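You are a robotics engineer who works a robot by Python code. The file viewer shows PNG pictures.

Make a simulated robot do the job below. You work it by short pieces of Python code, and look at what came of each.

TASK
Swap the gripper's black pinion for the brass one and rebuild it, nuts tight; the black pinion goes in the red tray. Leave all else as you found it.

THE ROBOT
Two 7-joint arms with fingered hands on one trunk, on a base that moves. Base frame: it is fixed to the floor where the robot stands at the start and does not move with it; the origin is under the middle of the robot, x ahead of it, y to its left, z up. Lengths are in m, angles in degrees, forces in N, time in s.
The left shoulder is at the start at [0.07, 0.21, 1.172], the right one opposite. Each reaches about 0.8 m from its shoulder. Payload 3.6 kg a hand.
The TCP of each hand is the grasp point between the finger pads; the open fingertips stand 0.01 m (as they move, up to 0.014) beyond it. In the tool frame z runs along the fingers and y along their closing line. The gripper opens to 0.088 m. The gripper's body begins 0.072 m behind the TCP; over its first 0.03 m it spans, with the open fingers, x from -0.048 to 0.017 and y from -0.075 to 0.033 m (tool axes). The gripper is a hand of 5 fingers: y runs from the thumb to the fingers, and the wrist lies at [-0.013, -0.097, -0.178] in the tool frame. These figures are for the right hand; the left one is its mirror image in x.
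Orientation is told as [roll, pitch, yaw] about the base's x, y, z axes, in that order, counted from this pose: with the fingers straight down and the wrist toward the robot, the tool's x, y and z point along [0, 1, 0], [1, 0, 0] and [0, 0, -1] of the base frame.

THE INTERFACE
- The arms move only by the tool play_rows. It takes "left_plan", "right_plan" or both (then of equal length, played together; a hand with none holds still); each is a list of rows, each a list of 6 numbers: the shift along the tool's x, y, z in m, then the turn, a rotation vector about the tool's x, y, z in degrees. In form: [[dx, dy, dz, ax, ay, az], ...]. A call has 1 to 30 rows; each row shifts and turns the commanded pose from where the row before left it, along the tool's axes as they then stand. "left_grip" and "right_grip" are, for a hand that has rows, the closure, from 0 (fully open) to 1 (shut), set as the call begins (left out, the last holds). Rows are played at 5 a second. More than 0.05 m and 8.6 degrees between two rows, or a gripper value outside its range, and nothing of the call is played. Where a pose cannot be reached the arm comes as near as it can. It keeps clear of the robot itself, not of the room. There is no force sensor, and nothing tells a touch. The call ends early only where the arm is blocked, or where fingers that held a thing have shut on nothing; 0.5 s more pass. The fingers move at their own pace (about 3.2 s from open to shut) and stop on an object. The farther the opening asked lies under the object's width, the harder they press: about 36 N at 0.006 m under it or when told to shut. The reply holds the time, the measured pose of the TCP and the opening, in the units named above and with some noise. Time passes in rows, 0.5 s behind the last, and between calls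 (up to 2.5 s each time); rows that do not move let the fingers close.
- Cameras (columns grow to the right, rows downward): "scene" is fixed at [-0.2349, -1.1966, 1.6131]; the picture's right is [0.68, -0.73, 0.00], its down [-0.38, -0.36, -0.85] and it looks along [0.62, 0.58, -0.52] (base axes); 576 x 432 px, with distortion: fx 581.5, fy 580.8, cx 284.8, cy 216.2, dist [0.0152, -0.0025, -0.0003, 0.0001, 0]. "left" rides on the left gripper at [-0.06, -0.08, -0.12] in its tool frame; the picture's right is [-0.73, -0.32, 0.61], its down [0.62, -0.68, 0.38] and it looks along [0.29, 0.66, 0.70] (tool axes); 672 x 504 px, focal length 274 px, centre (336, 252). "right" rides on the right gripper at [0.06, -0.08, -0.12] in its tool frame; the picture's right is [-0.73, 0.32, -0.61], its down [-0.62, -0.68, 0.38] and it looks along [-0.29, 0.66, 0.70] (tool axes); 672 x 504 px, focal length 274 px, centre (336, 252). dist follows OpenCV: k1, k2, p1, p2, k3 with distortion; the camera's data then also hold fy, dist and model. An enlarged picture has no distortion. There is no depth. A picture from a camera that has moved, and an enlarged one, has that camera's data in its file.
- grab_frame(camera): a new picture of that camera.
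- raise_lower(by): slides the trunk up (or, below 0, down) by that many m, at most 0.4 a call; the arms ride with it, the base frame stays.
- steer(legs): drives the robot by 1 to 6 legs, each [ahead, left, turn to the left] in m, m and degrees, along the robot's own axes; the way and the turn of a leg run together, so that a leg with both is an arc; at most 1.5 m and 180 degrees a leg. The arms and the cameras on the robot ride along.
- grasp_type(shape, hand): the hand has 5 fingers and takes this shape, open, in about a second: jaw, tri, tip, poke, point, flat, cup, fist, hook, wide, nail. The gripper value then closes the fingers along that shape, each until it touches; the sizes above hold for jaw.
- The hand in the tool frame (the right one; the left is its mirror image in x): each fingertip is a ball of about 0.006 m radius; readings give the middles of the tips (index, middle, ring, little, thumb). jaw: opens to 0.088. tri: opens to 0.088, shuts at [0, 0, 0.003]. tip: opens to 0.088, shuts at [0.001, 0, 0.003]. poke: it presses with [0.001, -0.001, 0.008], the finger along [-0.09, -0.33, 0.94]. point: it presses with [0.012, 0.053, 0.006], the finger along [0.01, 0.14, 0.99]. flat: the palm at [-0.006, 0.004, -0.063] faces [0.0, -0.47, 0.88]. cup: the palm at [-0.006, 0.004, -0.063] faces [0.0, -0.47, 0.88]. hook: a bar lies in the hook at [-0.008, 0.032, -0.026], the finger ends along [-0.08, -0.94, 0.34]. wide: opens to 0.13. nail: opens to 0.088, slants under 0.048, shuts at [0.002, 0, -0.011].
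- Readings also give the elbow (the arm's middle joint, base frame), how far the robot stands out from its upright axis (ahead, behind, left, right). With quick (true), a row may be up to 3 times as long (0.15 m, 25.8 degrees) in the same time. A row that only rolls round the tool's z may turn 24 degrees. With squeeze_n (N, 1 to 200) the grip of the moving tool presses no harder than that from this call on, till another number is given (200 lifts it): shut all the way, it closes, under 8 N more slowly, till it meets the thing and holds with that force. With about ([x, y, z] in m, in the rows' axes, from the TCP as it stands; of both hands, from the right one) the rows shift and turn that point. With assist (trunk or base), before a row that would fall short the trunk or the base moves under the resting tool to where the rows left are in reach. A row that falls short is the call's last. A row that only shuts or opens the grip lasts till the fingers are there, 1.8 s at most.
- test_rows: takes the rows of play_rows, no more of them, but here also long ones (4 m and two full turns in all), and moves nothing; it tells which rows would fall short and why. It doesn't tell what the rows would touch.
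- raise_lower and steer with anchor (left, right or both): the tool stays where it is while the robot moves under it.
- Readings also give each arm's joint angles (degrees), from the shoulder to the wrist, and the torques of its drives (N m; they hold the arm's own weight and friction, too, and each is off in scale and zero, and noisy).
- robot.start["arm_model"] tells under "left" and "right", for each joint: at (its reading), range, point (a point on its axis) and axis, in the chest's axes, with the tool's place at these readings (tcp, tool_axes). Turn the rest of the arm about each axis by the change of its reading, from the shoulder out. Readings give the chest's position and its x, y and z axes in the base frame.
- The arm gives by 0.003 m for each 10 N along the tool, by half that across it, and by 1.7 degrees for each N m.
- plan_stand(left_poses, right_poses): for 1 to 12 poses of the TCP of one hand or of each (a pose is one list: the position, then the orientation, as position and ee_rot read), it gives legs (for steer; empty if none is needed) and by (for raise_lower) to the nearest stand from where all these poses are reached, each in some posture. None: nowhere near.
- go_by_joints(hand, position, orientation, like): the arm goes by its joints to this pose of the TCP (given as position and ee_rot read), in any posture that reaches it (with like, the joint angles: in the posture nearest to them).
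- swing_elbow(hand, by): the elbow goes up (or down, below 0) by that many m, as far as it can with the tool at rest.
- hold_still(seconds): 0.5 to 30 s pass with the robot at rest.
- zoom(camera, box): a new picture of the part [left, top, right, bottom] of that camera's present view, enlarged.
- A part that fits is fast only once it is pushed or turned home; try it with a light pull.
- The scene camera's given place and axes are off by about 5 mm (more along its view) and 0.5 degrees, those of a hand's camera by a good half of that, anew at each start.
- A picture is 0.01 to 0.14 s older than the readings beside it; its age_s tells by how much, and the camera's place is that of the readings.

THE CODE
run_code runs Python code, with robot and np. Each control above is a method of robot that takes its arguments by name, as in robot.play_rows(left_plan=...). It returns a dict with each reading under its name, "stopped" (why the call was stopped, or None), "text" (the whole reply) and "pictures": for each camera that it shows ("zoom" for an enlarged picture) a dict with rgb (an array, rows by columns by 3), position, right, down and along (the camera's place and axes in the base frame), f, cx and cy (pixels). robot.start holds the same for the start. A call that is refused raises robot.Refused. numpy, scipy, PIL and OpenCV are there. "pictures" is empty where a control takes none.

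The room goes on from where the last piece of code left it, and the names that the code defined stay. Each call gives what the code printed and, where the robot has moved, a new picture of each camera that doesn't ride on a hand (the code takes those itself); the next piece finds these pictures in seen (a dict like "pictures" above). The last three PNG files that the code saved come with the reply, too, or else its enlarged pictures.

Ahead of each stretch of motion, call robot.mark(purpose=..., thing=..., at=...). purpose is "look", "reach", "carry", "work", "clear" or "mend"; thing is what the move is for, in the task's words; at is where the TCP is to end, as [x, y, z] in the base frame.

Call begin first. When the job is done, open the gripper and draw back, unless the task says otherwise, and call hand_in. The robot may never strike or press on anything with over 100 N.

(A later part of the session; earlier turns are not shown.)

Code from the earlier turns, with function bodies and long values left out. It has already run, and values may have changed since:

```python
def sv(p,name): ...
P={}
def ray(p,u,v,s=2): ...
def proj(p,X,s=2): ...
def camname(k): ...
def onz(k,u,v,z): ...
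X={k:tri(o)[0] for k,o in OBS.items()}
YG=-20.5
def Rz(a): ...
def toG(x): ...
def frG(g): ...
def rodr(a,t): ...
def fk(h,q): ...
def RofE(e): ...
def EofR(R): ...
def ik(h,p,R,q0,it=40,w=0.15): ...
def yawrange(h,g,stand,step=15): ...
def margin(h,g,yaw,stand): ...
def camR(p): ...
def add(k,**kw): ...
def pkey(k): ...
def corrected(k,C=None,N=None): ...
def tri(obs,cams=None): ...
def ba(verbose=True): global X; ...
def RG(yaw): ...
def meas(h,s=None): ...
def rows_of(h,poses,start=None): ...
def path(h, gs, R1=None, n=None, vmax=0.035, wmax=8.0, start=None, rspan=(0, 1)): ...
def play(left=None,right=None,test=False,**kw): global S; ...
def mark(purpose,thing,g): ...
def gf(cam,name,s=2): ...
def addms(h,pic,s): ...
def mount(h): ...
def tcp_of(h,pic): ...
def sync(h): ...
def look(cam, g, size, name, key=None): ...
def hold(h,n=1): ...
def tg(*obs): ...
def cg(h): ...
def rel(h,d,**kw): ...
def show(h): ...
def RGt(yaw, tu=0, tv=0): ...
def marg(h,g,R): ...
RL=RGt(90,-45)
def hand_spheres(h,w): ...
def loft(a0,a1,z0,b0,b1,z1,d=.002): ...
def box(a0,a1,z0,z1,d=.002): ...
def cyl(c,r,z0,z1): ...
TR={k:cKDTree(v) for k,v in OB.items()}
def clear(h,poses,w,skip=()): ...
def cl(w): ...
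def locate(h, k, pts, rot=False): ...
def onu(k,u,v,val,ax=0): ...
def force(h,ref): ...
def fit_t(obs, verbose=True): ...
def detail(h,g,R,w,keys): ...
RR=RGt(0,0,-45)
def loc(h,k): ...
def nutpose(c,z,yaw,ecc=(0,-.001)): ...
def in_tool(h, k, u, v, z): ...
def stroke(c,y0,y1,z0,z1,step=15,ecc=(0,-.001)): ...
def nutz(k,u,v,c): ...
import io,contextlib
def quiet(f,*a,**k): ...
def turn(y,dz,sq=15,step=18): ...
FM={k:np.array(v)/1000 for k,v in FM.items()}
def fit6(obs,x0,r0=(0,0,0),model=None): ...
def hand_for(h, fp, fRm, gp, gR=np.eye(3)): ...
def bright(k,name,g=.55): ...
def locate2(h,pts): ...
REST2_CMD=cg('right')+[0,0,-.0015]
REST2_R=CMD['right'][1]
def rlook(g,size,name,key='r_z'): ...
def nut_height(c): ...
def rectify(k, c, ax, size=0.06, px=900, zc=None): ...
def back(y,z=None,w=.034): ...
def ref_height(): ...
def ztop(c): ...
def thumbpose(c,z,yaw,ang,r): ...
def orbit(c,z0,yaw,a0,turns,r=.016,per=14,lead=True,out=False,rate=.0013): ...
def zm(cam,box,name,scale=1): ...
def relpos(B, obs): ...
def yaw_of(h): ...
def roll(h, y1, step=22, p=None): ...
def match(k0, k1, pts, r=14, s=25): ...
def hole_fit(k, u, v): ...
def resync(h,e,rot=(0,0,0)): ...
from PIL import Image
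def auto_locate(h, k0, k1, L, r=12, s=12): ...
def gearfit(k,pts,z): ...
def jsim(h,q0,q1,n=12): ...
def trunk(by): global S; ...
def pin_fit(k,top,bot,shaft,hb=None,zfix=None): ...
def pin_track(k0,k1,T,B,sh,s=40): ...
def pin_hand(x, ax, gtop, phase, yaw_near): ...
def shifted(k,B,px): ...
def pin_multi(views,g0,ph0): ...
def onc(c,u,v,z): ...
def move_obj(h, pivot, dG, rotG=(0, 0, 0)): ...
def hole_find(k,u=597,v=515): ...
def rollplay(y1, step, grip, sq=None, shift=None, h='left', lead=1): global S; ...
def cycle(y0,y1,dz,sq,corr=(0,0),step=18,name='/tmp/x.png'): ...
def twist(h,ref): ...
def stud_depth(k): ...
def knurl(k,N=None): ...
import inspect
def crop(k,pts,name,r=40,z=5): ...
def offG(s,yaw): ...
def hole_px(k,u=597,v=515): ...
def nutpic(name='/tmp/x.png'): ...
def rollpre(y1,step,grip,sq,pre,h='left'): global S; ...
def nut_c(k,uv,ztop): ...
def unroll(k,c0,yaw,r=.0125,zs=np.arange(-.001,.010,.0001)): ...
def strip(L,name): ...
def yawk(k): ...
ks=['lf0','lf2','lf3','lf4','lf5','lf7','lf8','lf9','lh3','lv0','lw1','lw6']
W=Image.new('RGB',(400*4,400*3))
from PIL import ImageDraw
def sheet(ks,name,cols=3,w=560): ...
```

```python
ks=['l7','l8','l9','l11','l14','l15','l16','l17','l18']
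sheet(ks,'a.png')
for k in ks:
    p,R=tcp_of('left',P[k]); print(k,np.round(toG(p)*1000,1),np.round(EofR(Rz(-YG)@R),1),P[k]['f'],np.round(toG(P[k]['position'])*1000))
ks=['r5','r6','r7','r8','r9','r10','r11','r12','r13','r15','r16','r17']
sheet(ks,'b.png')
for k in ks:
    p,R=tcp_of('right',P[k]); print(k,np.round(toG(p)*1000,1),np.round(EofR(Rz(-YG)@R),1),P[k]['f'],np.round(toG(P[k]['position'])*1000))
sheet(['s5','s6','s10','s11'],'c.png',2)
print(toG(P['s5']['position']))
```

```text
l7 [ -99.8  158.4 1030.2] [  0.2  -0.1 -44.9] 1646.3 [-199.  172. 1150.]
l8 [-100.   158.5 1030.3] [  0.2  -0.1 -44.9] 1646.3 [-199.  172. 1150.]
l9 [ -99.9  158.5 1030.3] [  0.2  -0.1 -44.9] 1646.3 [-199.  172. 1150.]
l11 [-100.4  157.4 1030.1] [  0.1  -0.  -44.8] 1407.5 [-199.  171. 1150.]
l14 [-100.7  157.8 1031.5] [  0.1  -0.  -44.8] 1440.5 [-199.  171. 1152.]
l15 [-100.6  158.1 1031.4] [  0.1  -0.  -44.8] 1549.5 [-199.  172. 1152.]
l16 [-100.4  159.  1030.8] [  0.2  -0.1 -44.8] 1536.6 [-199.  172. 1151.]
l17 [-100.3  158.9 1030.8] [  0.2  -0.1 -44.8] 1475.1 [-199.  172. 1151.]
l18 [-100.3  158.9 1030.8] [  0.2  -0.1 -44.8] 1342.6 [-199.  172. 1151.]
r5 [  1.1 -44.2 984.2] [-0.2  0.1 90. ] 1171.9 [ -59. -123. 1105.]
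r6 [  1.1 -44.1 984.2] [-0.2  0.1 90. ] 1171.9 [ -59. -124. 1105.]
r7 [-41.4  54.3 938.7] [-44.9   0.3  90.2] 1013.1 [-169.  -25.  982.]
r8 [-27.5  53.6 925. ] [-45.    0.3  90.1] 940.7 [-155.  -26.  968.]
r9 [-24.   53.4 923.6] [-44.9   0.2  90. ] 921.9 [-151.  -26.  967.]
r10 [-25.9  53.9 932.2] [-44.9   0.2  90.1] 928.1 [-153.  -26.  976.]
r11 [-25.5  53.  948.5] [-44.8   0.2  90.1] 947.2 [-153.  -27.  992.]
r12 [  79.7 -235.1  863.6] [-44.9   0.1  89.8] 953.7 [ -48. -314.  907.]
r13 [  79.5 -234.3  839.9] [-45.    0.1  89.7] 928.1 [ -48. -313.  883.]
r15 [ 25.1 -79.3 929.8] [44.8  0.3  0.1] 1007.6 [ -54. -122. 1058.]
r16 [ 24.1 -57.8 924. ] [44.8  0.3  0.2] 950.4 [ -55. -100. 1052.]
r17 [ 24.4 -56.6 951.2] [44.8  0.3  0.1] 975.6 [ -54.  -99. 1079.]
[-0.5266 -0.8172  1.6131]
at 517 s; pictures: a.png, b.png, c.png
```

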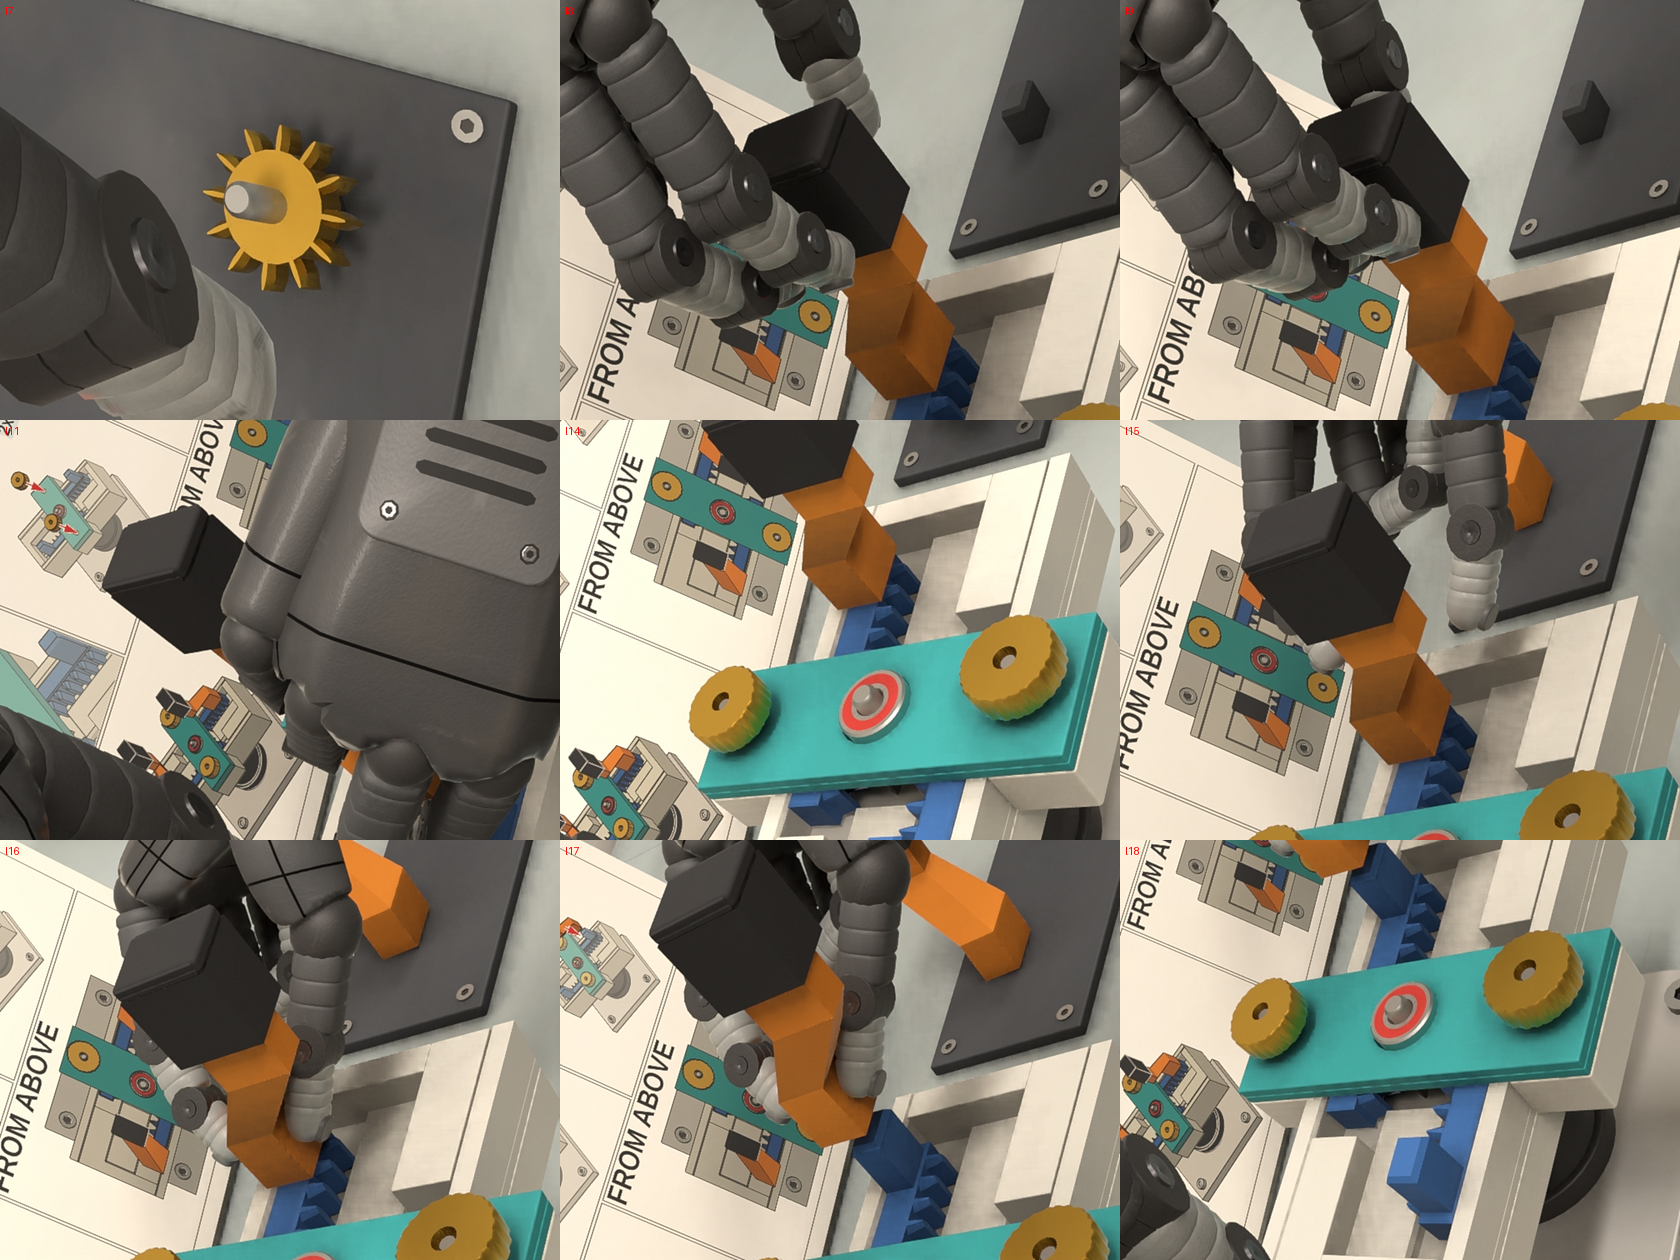

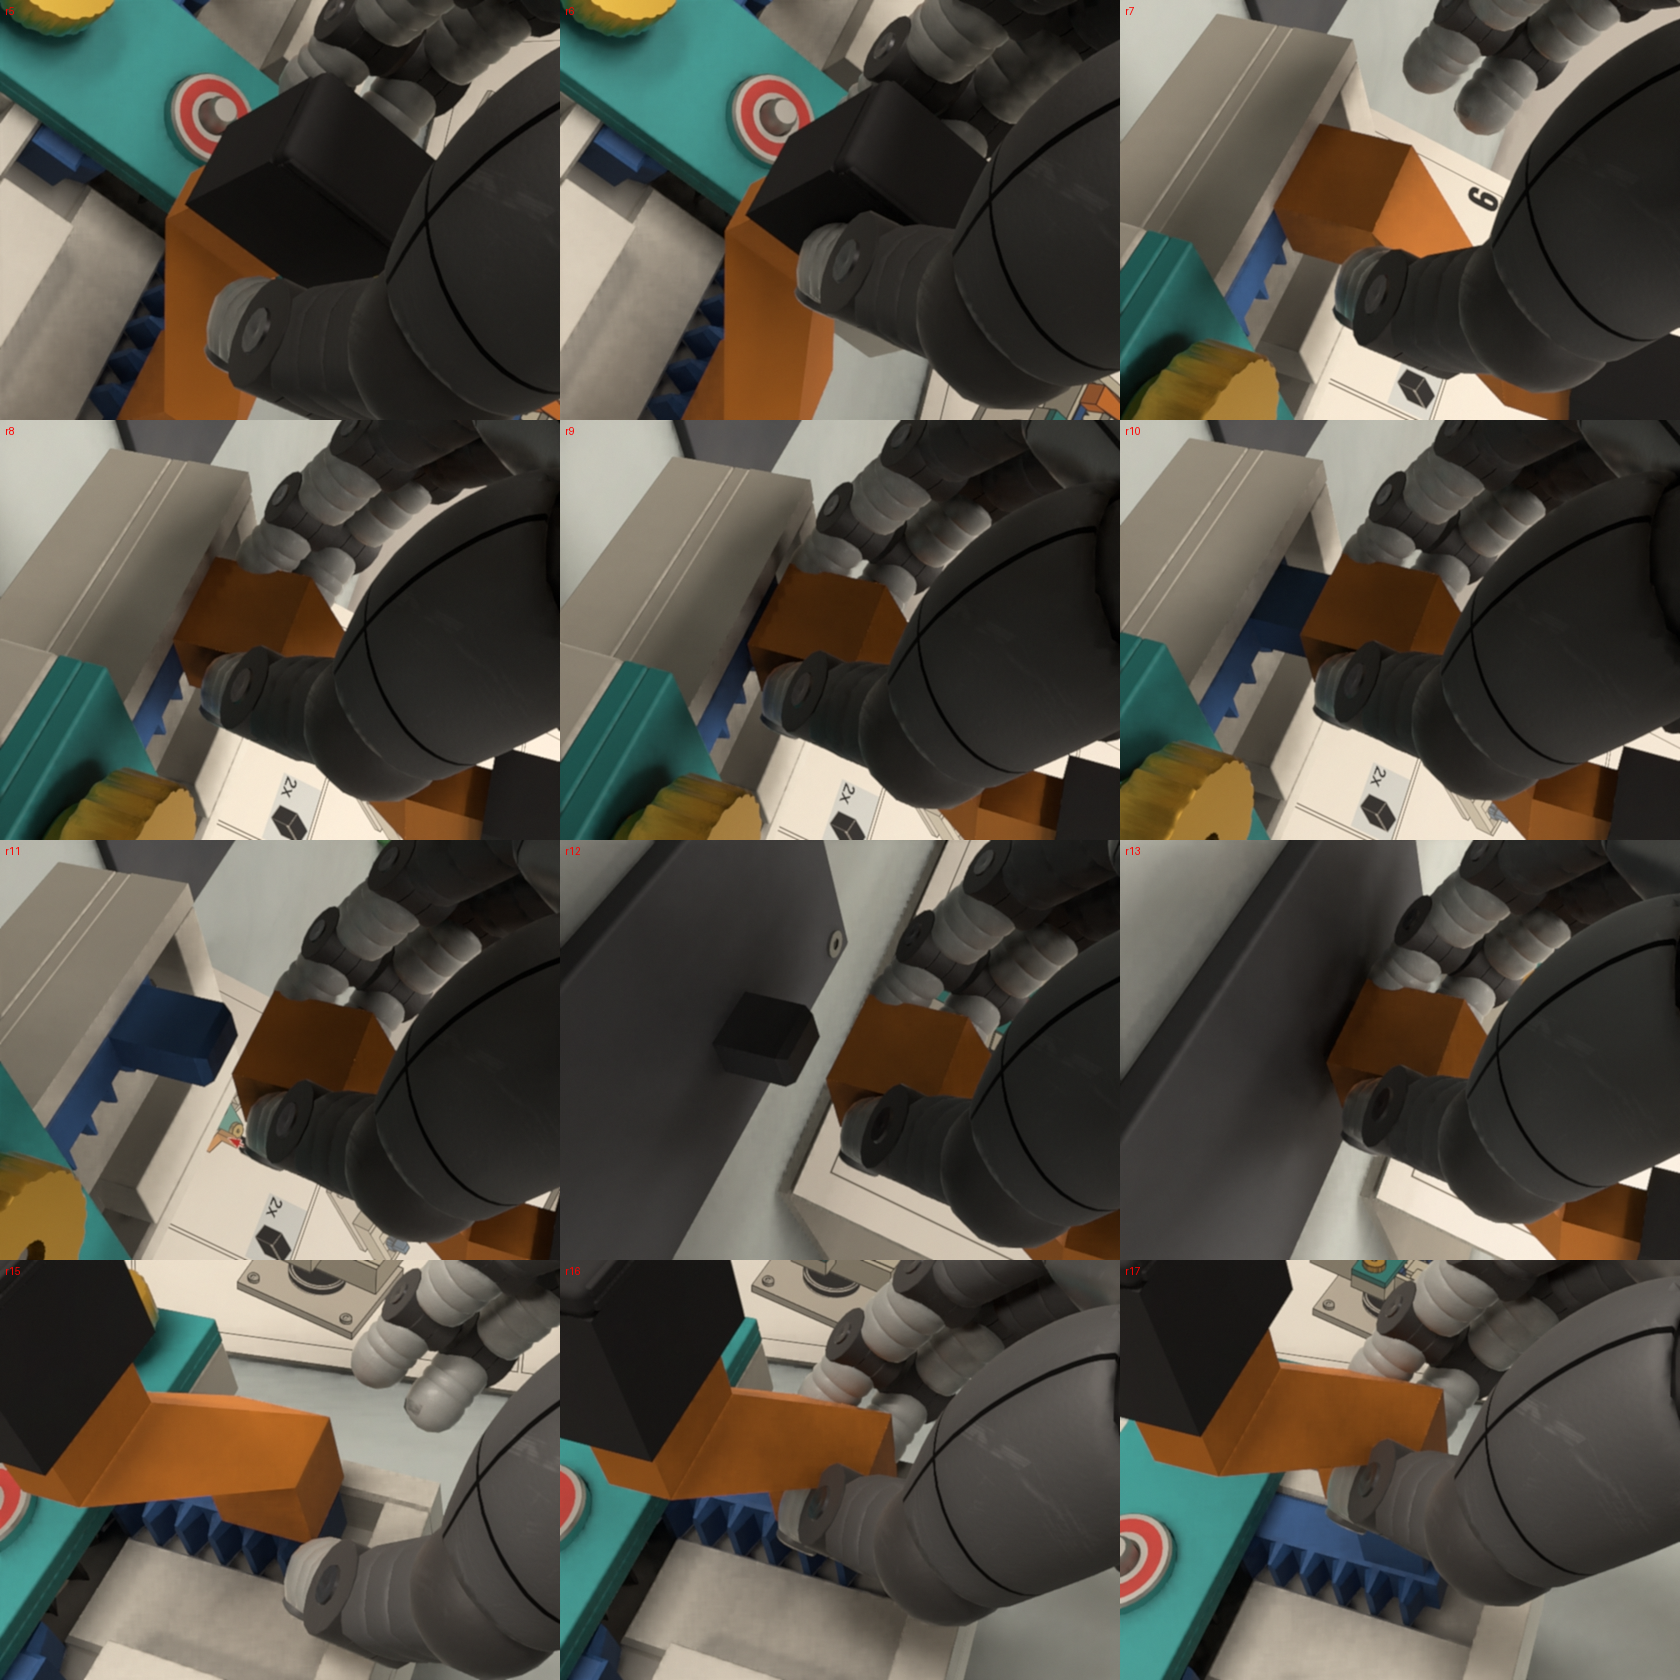

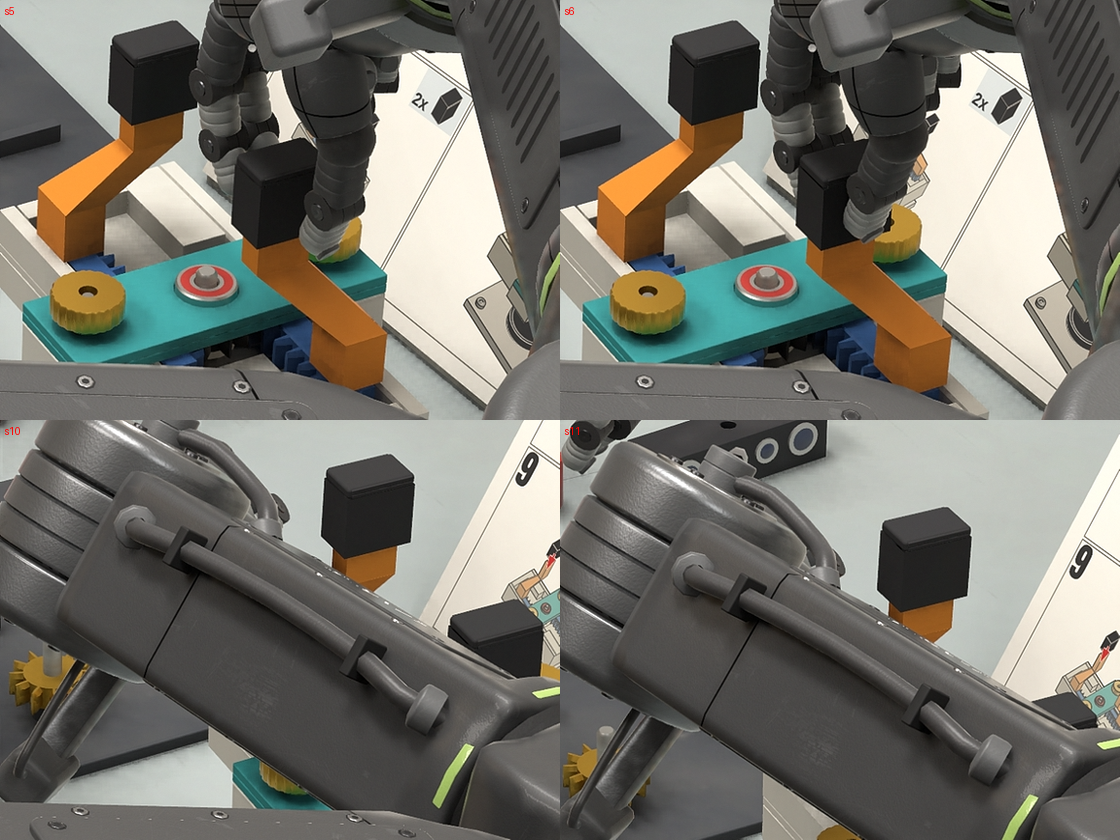

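```python
def cam_at(h,g,R):
    t,M=mount(h); c=dict(P['l74']); c['position']=frG(g)+R@t; c['right'],c['down'],c['along']=(R@M).T; return c
for g,y in [((-.085,.185,.96),-55),((-.07,.185,.96),-60),((-.07,.185,.96),-50),((-.1,.158,1.03),-45)]:
    c=cam_at('left',np.array(g),RG(y)); print(g,y,np.round(toG(c['position'])*1000),[np.round(proj(c,frG(np.array(x)))).tolist() for x in [(.0244,-.057,.93),(.0,-.044,1.01),(-.0238,.055,.93),(0,.042,1.0),(.08,-.236,.84)]])
look('left',np.array([.08,-.28,.86]),.2,'a.png','lp9')
look('right',np.array([.08,-.28,.86]),.2,'b.png','rp9')
obs=[('sp0','f+-1',808,679),('sp0','f--1',732,714),('sp0','f--0',726,801),('sp0','f+-0',800,766),('sp0','n+-',643,549),('sp0','p+-0',679,493),('sp0','p+-1',686,385),('sp0','p--1',561,446),('sp0','p-+1',493,386)]
fp,fRm=fit6(obs,[.080,-.321,.826])
```

```text
(-0.085, 0.185, 0.96) -55 [-180.  216. 1080.] [[628.0, 226.0], [548.0, 98.0], [660.0, 354.0], [518.0, 250.0], [686.0, 182.0]]
(-0.07, 0.185, 0.96) -60 [-162.  224. 1080.] [[619.0, 241.0], [538.0, 113.0], [665.0, 360.0], [518.0, 259.0], [665.0, 204.0]]
(-0.07, 0.185, 0.96) -50 [-167.  207. 1080.] [[678.0, 189.0], [603.0, 43.0], [707.0, 331.0], [564.0, 211.0], [736.0, 143.0]]
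(-0.1, 0.158, 1.03) -45 [-199.  172. 1150.] [[723.0, 298.0], [671.0, 210.0], [741.0, 448.0], [634.0, 362.0], [778.0, 214.0]]
pos [  83.8 -319.1  823.3] rot [-2.7 -4.5  0.2] res [0.2 0.5 0.1 0.4 0.3 0.6 0.  0.1 0.3]
at 517 s; pictures: a.png, b.png
```

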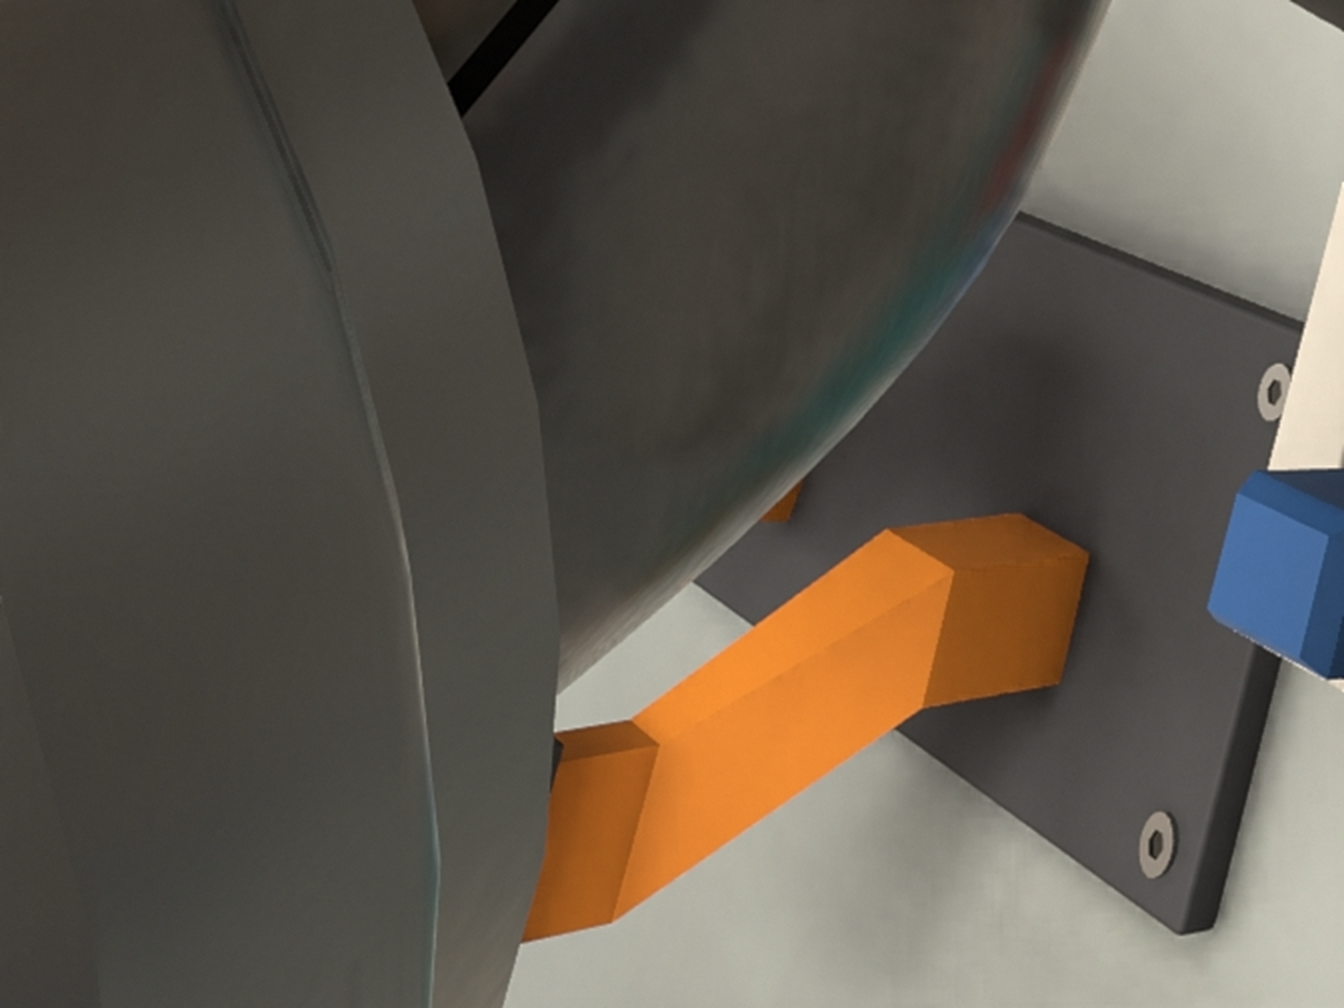

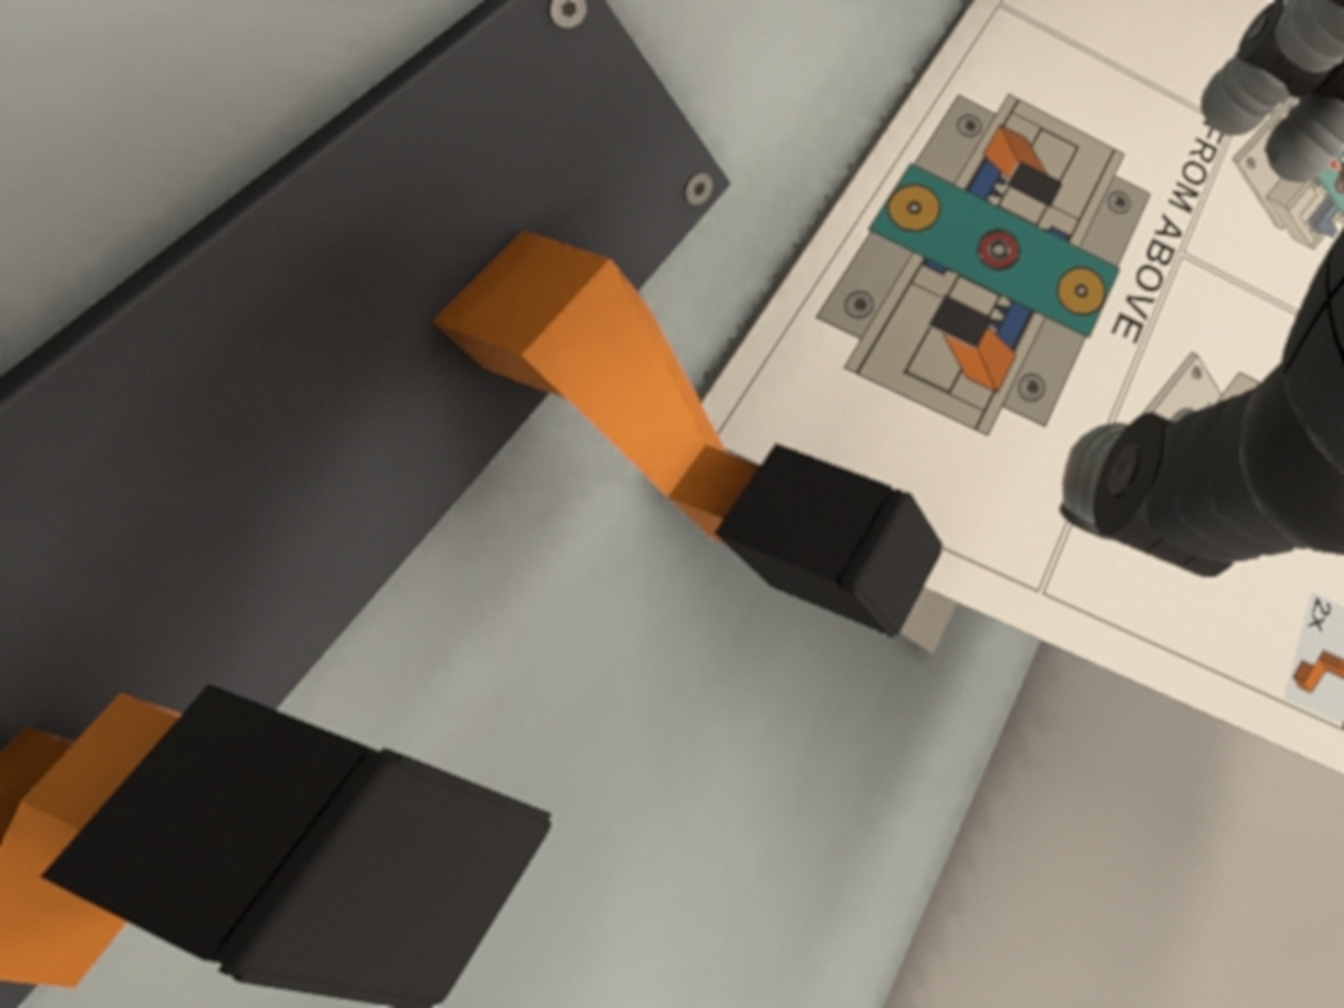

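```python
eR=locate('right','rp9',[(X['fp_nl'],568,9),(X['fp_fl'],699,189)])
eL=locate('left','lp9',[(X['fp_nl'],1274,392),(X['fp_fl'],1157,845)])
obs2=obs+[('rp9','p-+0',209,686),('rp9','p--0',44,876),('rp9','p-+1',372,750),('rp9','p--1',218,962),('rp9','n-+',122,694),('rp9','n--',22,803)]
fp2,fR2=fit6(obs2,[.080,-.321,.826])
obs1=[('rp9','f++0',433,320),('rp9','f++1',523,357),('rp9','f+-0',527,231),('rp9','f+-1',611,259),('rp9','n++',669,496),('rp9','n+-',706,444),('rp9','p++0',717,534),('rp9','p+-0',777,445),('rp9','p-+0',773,586),
('sp0','p++0',587,227),('sp0','p+-0',526,168),('sp0','p-+0',702,190),('sp0','n++',574,272),('sp0','n+-',536,236),('sp0','n-+',662,243),
('lp9','f+-1',953,571),('lp9','f++1',889,530),('lp9','f+-0',1088,553),('lp9','f--0',1060,683),('lp9','f--1',924,707),('lp9','n+-',657,744),('lp9','n--',613,921)]
FML={k:v*np.array([-1,-1,1]) for k,v in FM.items()}
fp1,fR1=fit6(obs1,[.080,-.236,.826],model=FML)
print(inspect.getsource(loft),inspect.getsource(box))
for k,t in TR.items(): print(k,np.round(t.data.min(0)*1000),np.round(t.data.max(0)*1000))
```

```text
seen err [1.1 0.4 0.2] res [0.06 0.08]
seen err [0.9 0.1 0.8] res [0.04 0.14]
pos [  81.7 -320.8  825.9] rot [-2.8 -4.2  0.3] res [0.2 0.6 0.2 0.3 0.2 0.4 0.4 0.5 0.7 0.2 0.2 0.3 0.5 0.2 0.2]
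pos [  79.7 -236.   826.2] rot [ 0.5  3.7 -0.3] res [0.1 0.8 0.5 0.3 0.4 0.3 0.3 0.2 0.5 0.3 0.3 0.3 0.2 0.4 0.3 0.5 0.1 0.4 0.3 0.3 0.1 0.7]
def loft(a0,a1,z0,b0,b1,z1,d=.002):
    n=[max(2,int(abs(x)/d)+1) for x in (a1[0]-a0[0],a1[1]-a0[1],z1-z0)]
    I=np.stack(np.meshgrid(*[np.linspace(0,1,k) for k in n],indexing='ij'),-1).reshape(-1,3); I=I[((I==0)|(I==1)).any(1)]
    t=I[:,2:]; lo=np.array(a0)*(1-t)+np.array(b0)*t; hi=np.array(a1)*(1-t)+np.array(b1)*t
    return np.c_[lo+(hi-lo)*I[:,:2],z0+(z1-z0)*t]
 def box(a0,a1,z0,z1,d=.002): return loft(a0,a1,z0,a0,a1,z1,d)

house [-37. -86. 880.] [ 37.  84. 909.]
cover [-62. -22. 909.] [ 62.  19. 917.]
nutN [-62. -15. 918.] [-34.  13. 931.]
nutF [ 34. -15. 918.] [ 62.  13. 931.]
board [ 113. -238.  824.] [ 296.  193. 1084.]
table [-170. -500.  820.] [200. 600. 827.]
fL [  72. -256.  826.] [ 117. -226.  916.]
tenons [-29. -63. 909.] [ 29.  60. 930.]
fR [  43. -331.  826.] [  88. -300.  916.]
at 517 s; pictures: none, as the robot has not moved
```

```python
resync('right',[.0009,.0008,.0005]); resync('left',[.001,.0005,.0003])
offR=np.array([.001,-.0018,.0152])
G2=fp2+fR2@offR; R2=Rz(YG)@fR2@Rz(-YG)@RR; pre2=G2+[0,-.022,.009]
cR=cg('right'); cL=cg('left'); WL=np.array([-.08,.185,.965])
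plR=path('right',[[.05,-.30,.975],[.075,-.385,.93],pre2+[0,-.025,.015],pre2],R2,rspan=(0,.7),n=20)
plL=path('left',[cL+[0,0,.035],cL+[-.01,.03,.05],WL],RG(-52),rspan=(.1,1),n=20)
clear('right',plR,.036); clear('left',plL,.039)
print(np.round([toG(p)*1000 for p,R in plR]))
play(left=plL,right=plR,test=True)
clear('right',path('right',[G2],R2,n=5,start=plR[-1]),.03)
```

```text
49:fL/thumb0 50:fL/thumb0 50:fR/thumb0 41:fR/thumb0 36:fR/thumb0 33:fR/thumb0 31:fR/thumb0 31:fR/thumb0 32:fR/thumb0 36:fR/thumb0 40:fR/index0 43:fR/index0 50:fR/index0 53:fR/thumb0 52:fR/thumb0 46:fR/thumb0 34:table/middle0 22:table/middle0 14:fR/thumb0 11:fR/thumb0
4:nutN/middle0 8:nutN/middle0 17:nutN/middle0 26:nutN/middle0 32:nutN/middle0 33:nutN/middle0 35:nutN/middle0 37:nutN/middle0 42:nutN/middle0 46:tenons/middle0 45:tenons/middle0 46:tenons/middle0 49:tenons/middle0 55:tenons/middle0 61:house/middle0 66:house/middle0 74:house/middle0 82:house/index0 88:house/index0 91:house/index0
[[  56. -215.  963.]
 [  55. -227.  965.]
 [  54. -241.  966.]
 [  54. -256.  967.]
 [  54. -270.  967.]
 [  54. -285.  966.]
 [  55. -299.  965.]
 [  57. -313.  963.]
 [  59. -327.  959.]
 [  62. -341.  953.]
 [  66. -353.  946.]
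 [  69. -364.  938.]
 [  73. -373.  927.]
 [  76. -378.  914.]
 [  78. -377.  899.]
 [  79. -373.  885.]
 [  81. -367.  872.]
 [  81. -358.  861.]
 [  82. -349.  853.]
 [  82. -344.  850.]]
20 every row is in reach
left fingertips at the last pose, as now bent (base frame): [[0.534, -0.44, 0.961], [0.549, -0.436, 0.961], [0.552, -0.402, 1.011], [0.562, -0.399, 1.017], [0.526, -0.388, 0.961]]
right fingertips at the last pose, as now bent (base frame): [[0.531, -0.97, 0.854], [0.529, -0.981, 0.844], [0.477, -1.008, 0.87], [0.472, -1.018, 0.867], [0.47, -0.953, 0.845]]
7:fR/thumb0 5:fR/thumb0 4:fR/thumb0 3:table/middle0 2:table/middle0
at 517 s; pictures: scene
```

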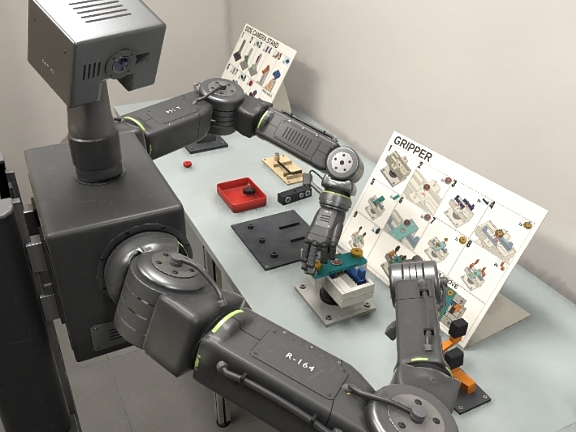

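```python
bx=[onu('r26',u,v,.821,2) for u,v in [(1027,360),(950,305),(1300,330)]]; print(np.round(np.array(bx)*1000))
assert min(b[0] for b in bx)>.16
mark('reach','right gripper finger',G2)
play(left=plL,right=plR,right_grip=cl(.032),left_grip=cl(.05))
P['r80']=gf('right','a.png',2); P['l80']=gf('left','b.png',2)
look('right',G2+[-.01,0,.01],.11,'c.png','r81')
```

```text
[[ 204. -473.  821.]
 [ 250. -455.  821.]
 [ 199. -572.  821.]]
Traceback (most recent call last):
  File "code195", line 4, in <module>
    play(left=plL,right=plR,right_grip=cl(.032),left_grip=cl(.05))
    ~~~~^^^^^^^^^^^^^^^^^^^^^^^^^^^^^^^^^^^^^^^^^^^^^^^^^^^^^^^^^^
  File "code16", line 82, in play
    S=robot.play_rows(**a,**kw)
Refused: row 3 steps farther than a row can; nothing moved
at 517 s; pictures: scene
```

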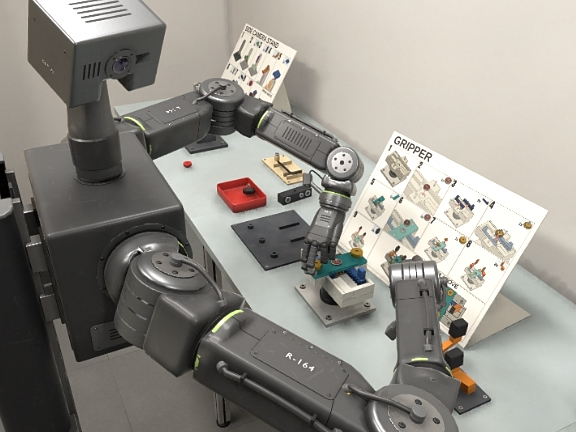

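```python
plR=path('right',[[.05,-.30,.975],[.075,-.385,.93],pre2+[0,-.025,.015],pre2],R2,rspan=(0,.8),vmax=.016,wmax=8.3)
plL=path('left',[cL+[0,0,.035],cL+[-.01,.03,.05],WL],RG(-52),rspan=(.1,1),n=len(plR)); print(len(plR))
clear('right',plR,.036)
r=play(left=plL,right=plR,test=True); assert 'every row is in reach' in r['text']
play(left=plL,right=plR,right_grip=cl(.032),left_grip=cl(.05))
P['r80']=gf('right','a.png',2); P['l80']=gf('left','b.png',2)
look('right',G2+[-.01,0,.01],.11,'c.png','r81')
```

```text
20
49:fL/thumb0 50:fL/thumb0 50:fR/thumb0 42:fR/thumb0 36:fR/thumb0 34:fR/thumb0 32:fR/thumb0 31:fR/thumb0 34:fR/thumb0 38:fR/thumb0 38:fR/index0 40:fR/index0 46:fR/index0 51:fR/index0 53:fR/thumb0 46:fR/thumb0 34:table/middle0 22:table/middle0 14:fR/thumb0 11:fR/thumb0
20 every row is in reach
left fingertips at the last pose, as now bent (base frame): [[0.534, -0.44, 0.961], [0.549, -0.436, 0.961], [0.552, -0.402, 1.011], [0.562, -0.399, 1.017], [0.526, -0.388, 0.961]]
right fingertips at the last pose, as now bent (base frame): [[0.531, -0.97, 0.854], [0.529, -0.981, 0.844], [0.477, -1.008, 0.87], [0.472, -1.018, 0.867], [0.47, -0.953, 0.845]]
left cmd [-80. 185. 965.] [  0.   0. -52.] err tcp [-1.4  0.3 -1.3] cam [-0.9 -0.4  0.3] rot [-0.1  0.1 -0. ] w 0.0481 
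   q [118, 84, -126, 128, 94, -46, -12] tq [7.62, -4.4, 8.25, -0.92, -0.1, 0.6, 0.27] t 522.4 None [100.0, -130.0]
right cmd [  81.6 -343.9  850.2] [42.2 -4.2  0.4] err tcp [-0.8  0.4  0.3] cam [-1.4 -0.1 -0.8] rot [0.  0.  0.1] w 0.0319 
   q [49, 63, -71, 83, 125, -23, -8] tq [10.68, 6.38, 5.21, 0.7, 0.29, 0.28, -0.04] t 522.4 None [0.0, -60.0]
at 522 s; pictures: scene, a.png, b.png, c.png
```

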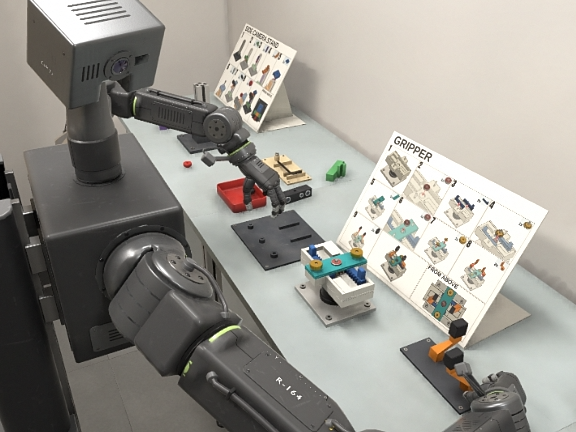

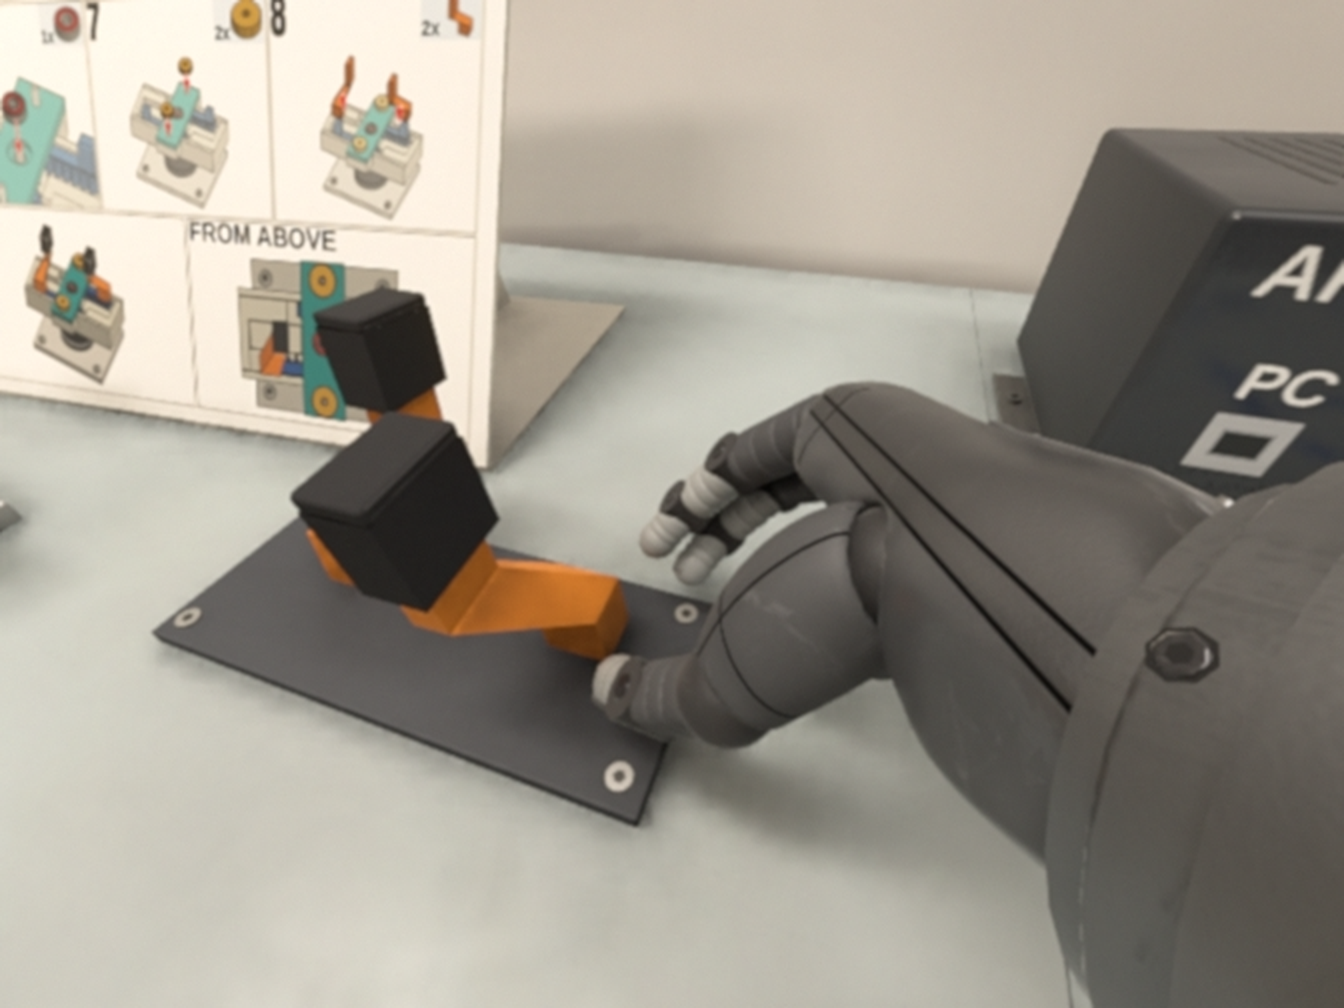

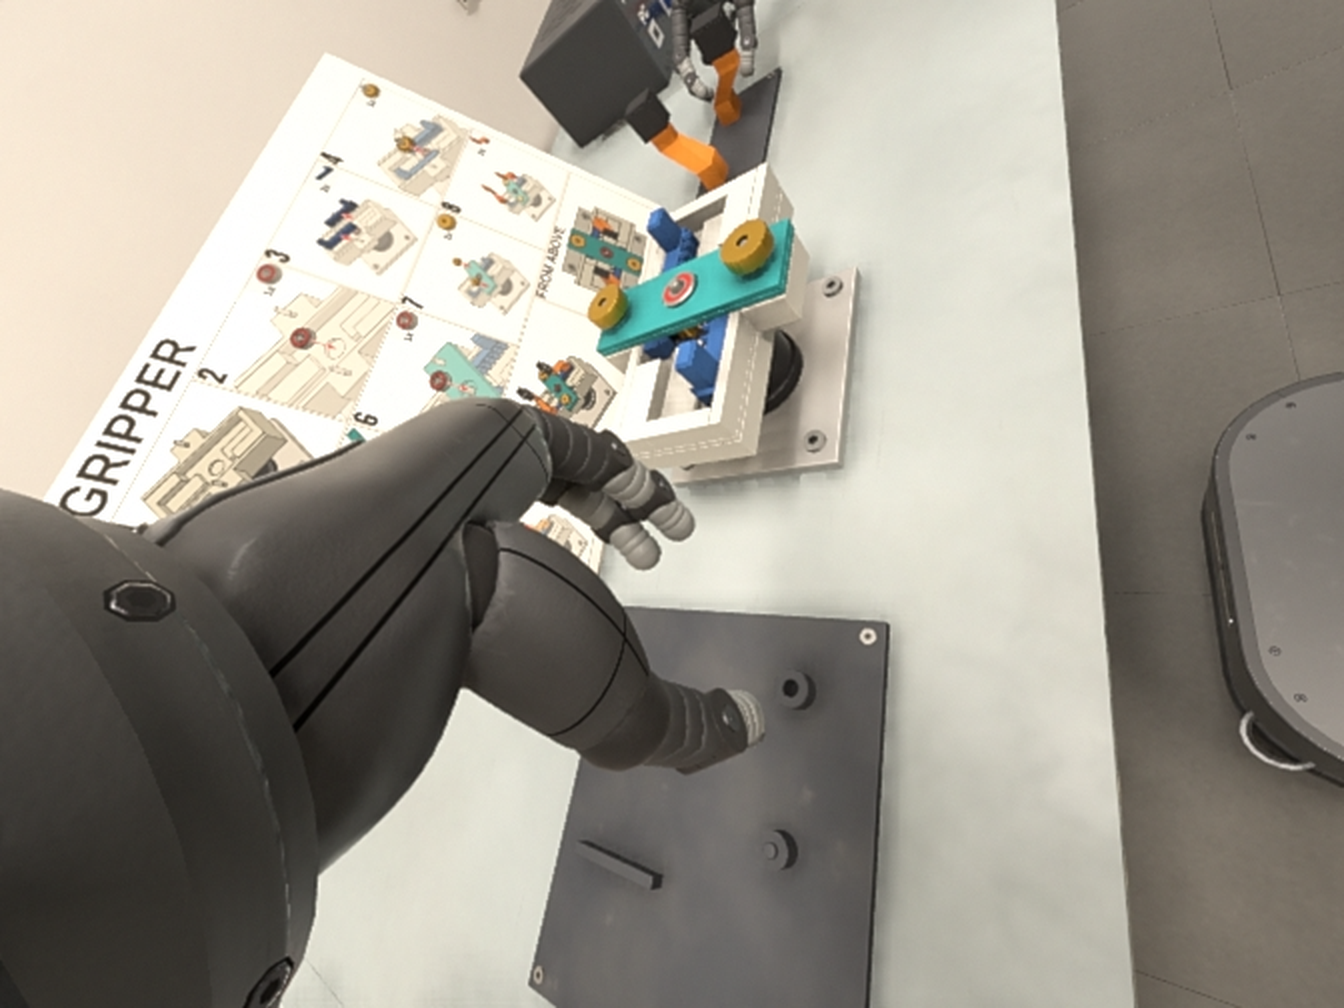

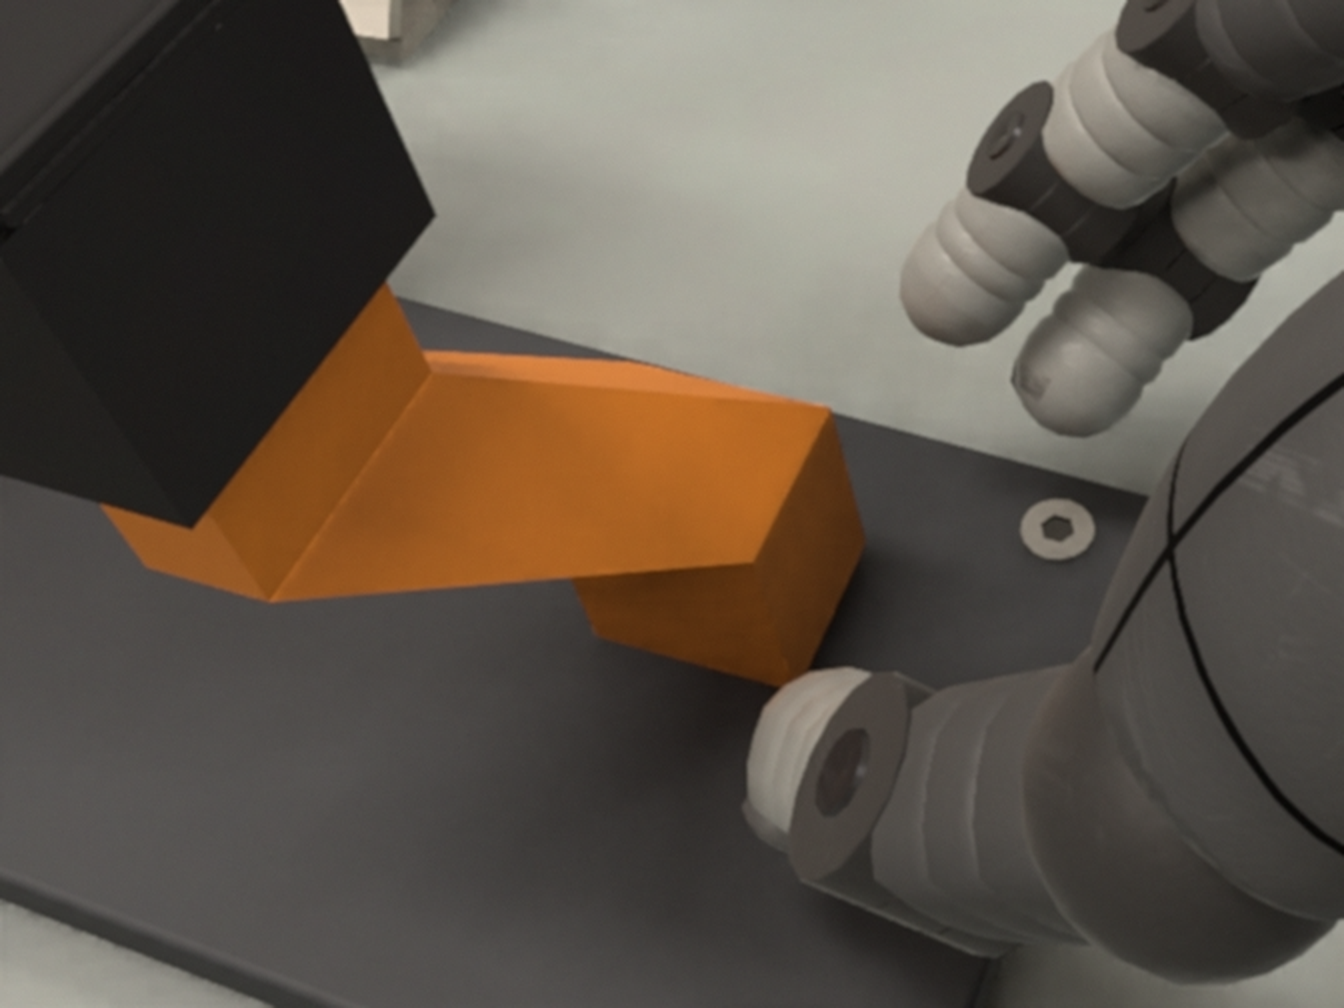

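```python
LR80=[('fp_nl',187,617),('fp_nr',619,776),('fp_fr',685.5,613)]
e=locate('right','r80',[(X[n],u,v) for n,u,v in LR80])
o81=[('f+-1',831,408),('f--1',754,562),('f+-0',865,543),('f-+0',596,635),('n--',270,601),('n+-',431,371),('n-+',148,567),('p--0',192,529),('p+-0',437,215)]
e2=locate('right','r81',[(frG(fp2+fR2@FM[n]),u,v) for n,u,v in o81]+[(X['fp_fr'],1058,529)])
print(pkey('r80')==pkey('r81'))
look('left',np.array([0,0,.925]),.16,'a.png','l81'); look('scene',np.array([0,0,.925]),.16,'b.png','s81')
```

```text
seen err [-0.7 -1.5 -1.8] res [0.24 0.1  0.13]
seen err [-0.3 -1.2 -2.2] res [0.15 0.2  0.18 0.45 0.13 0.14 0.12 0.2  0.55 0.08]
True
at 522 s; pictures: a.png, b.png
```

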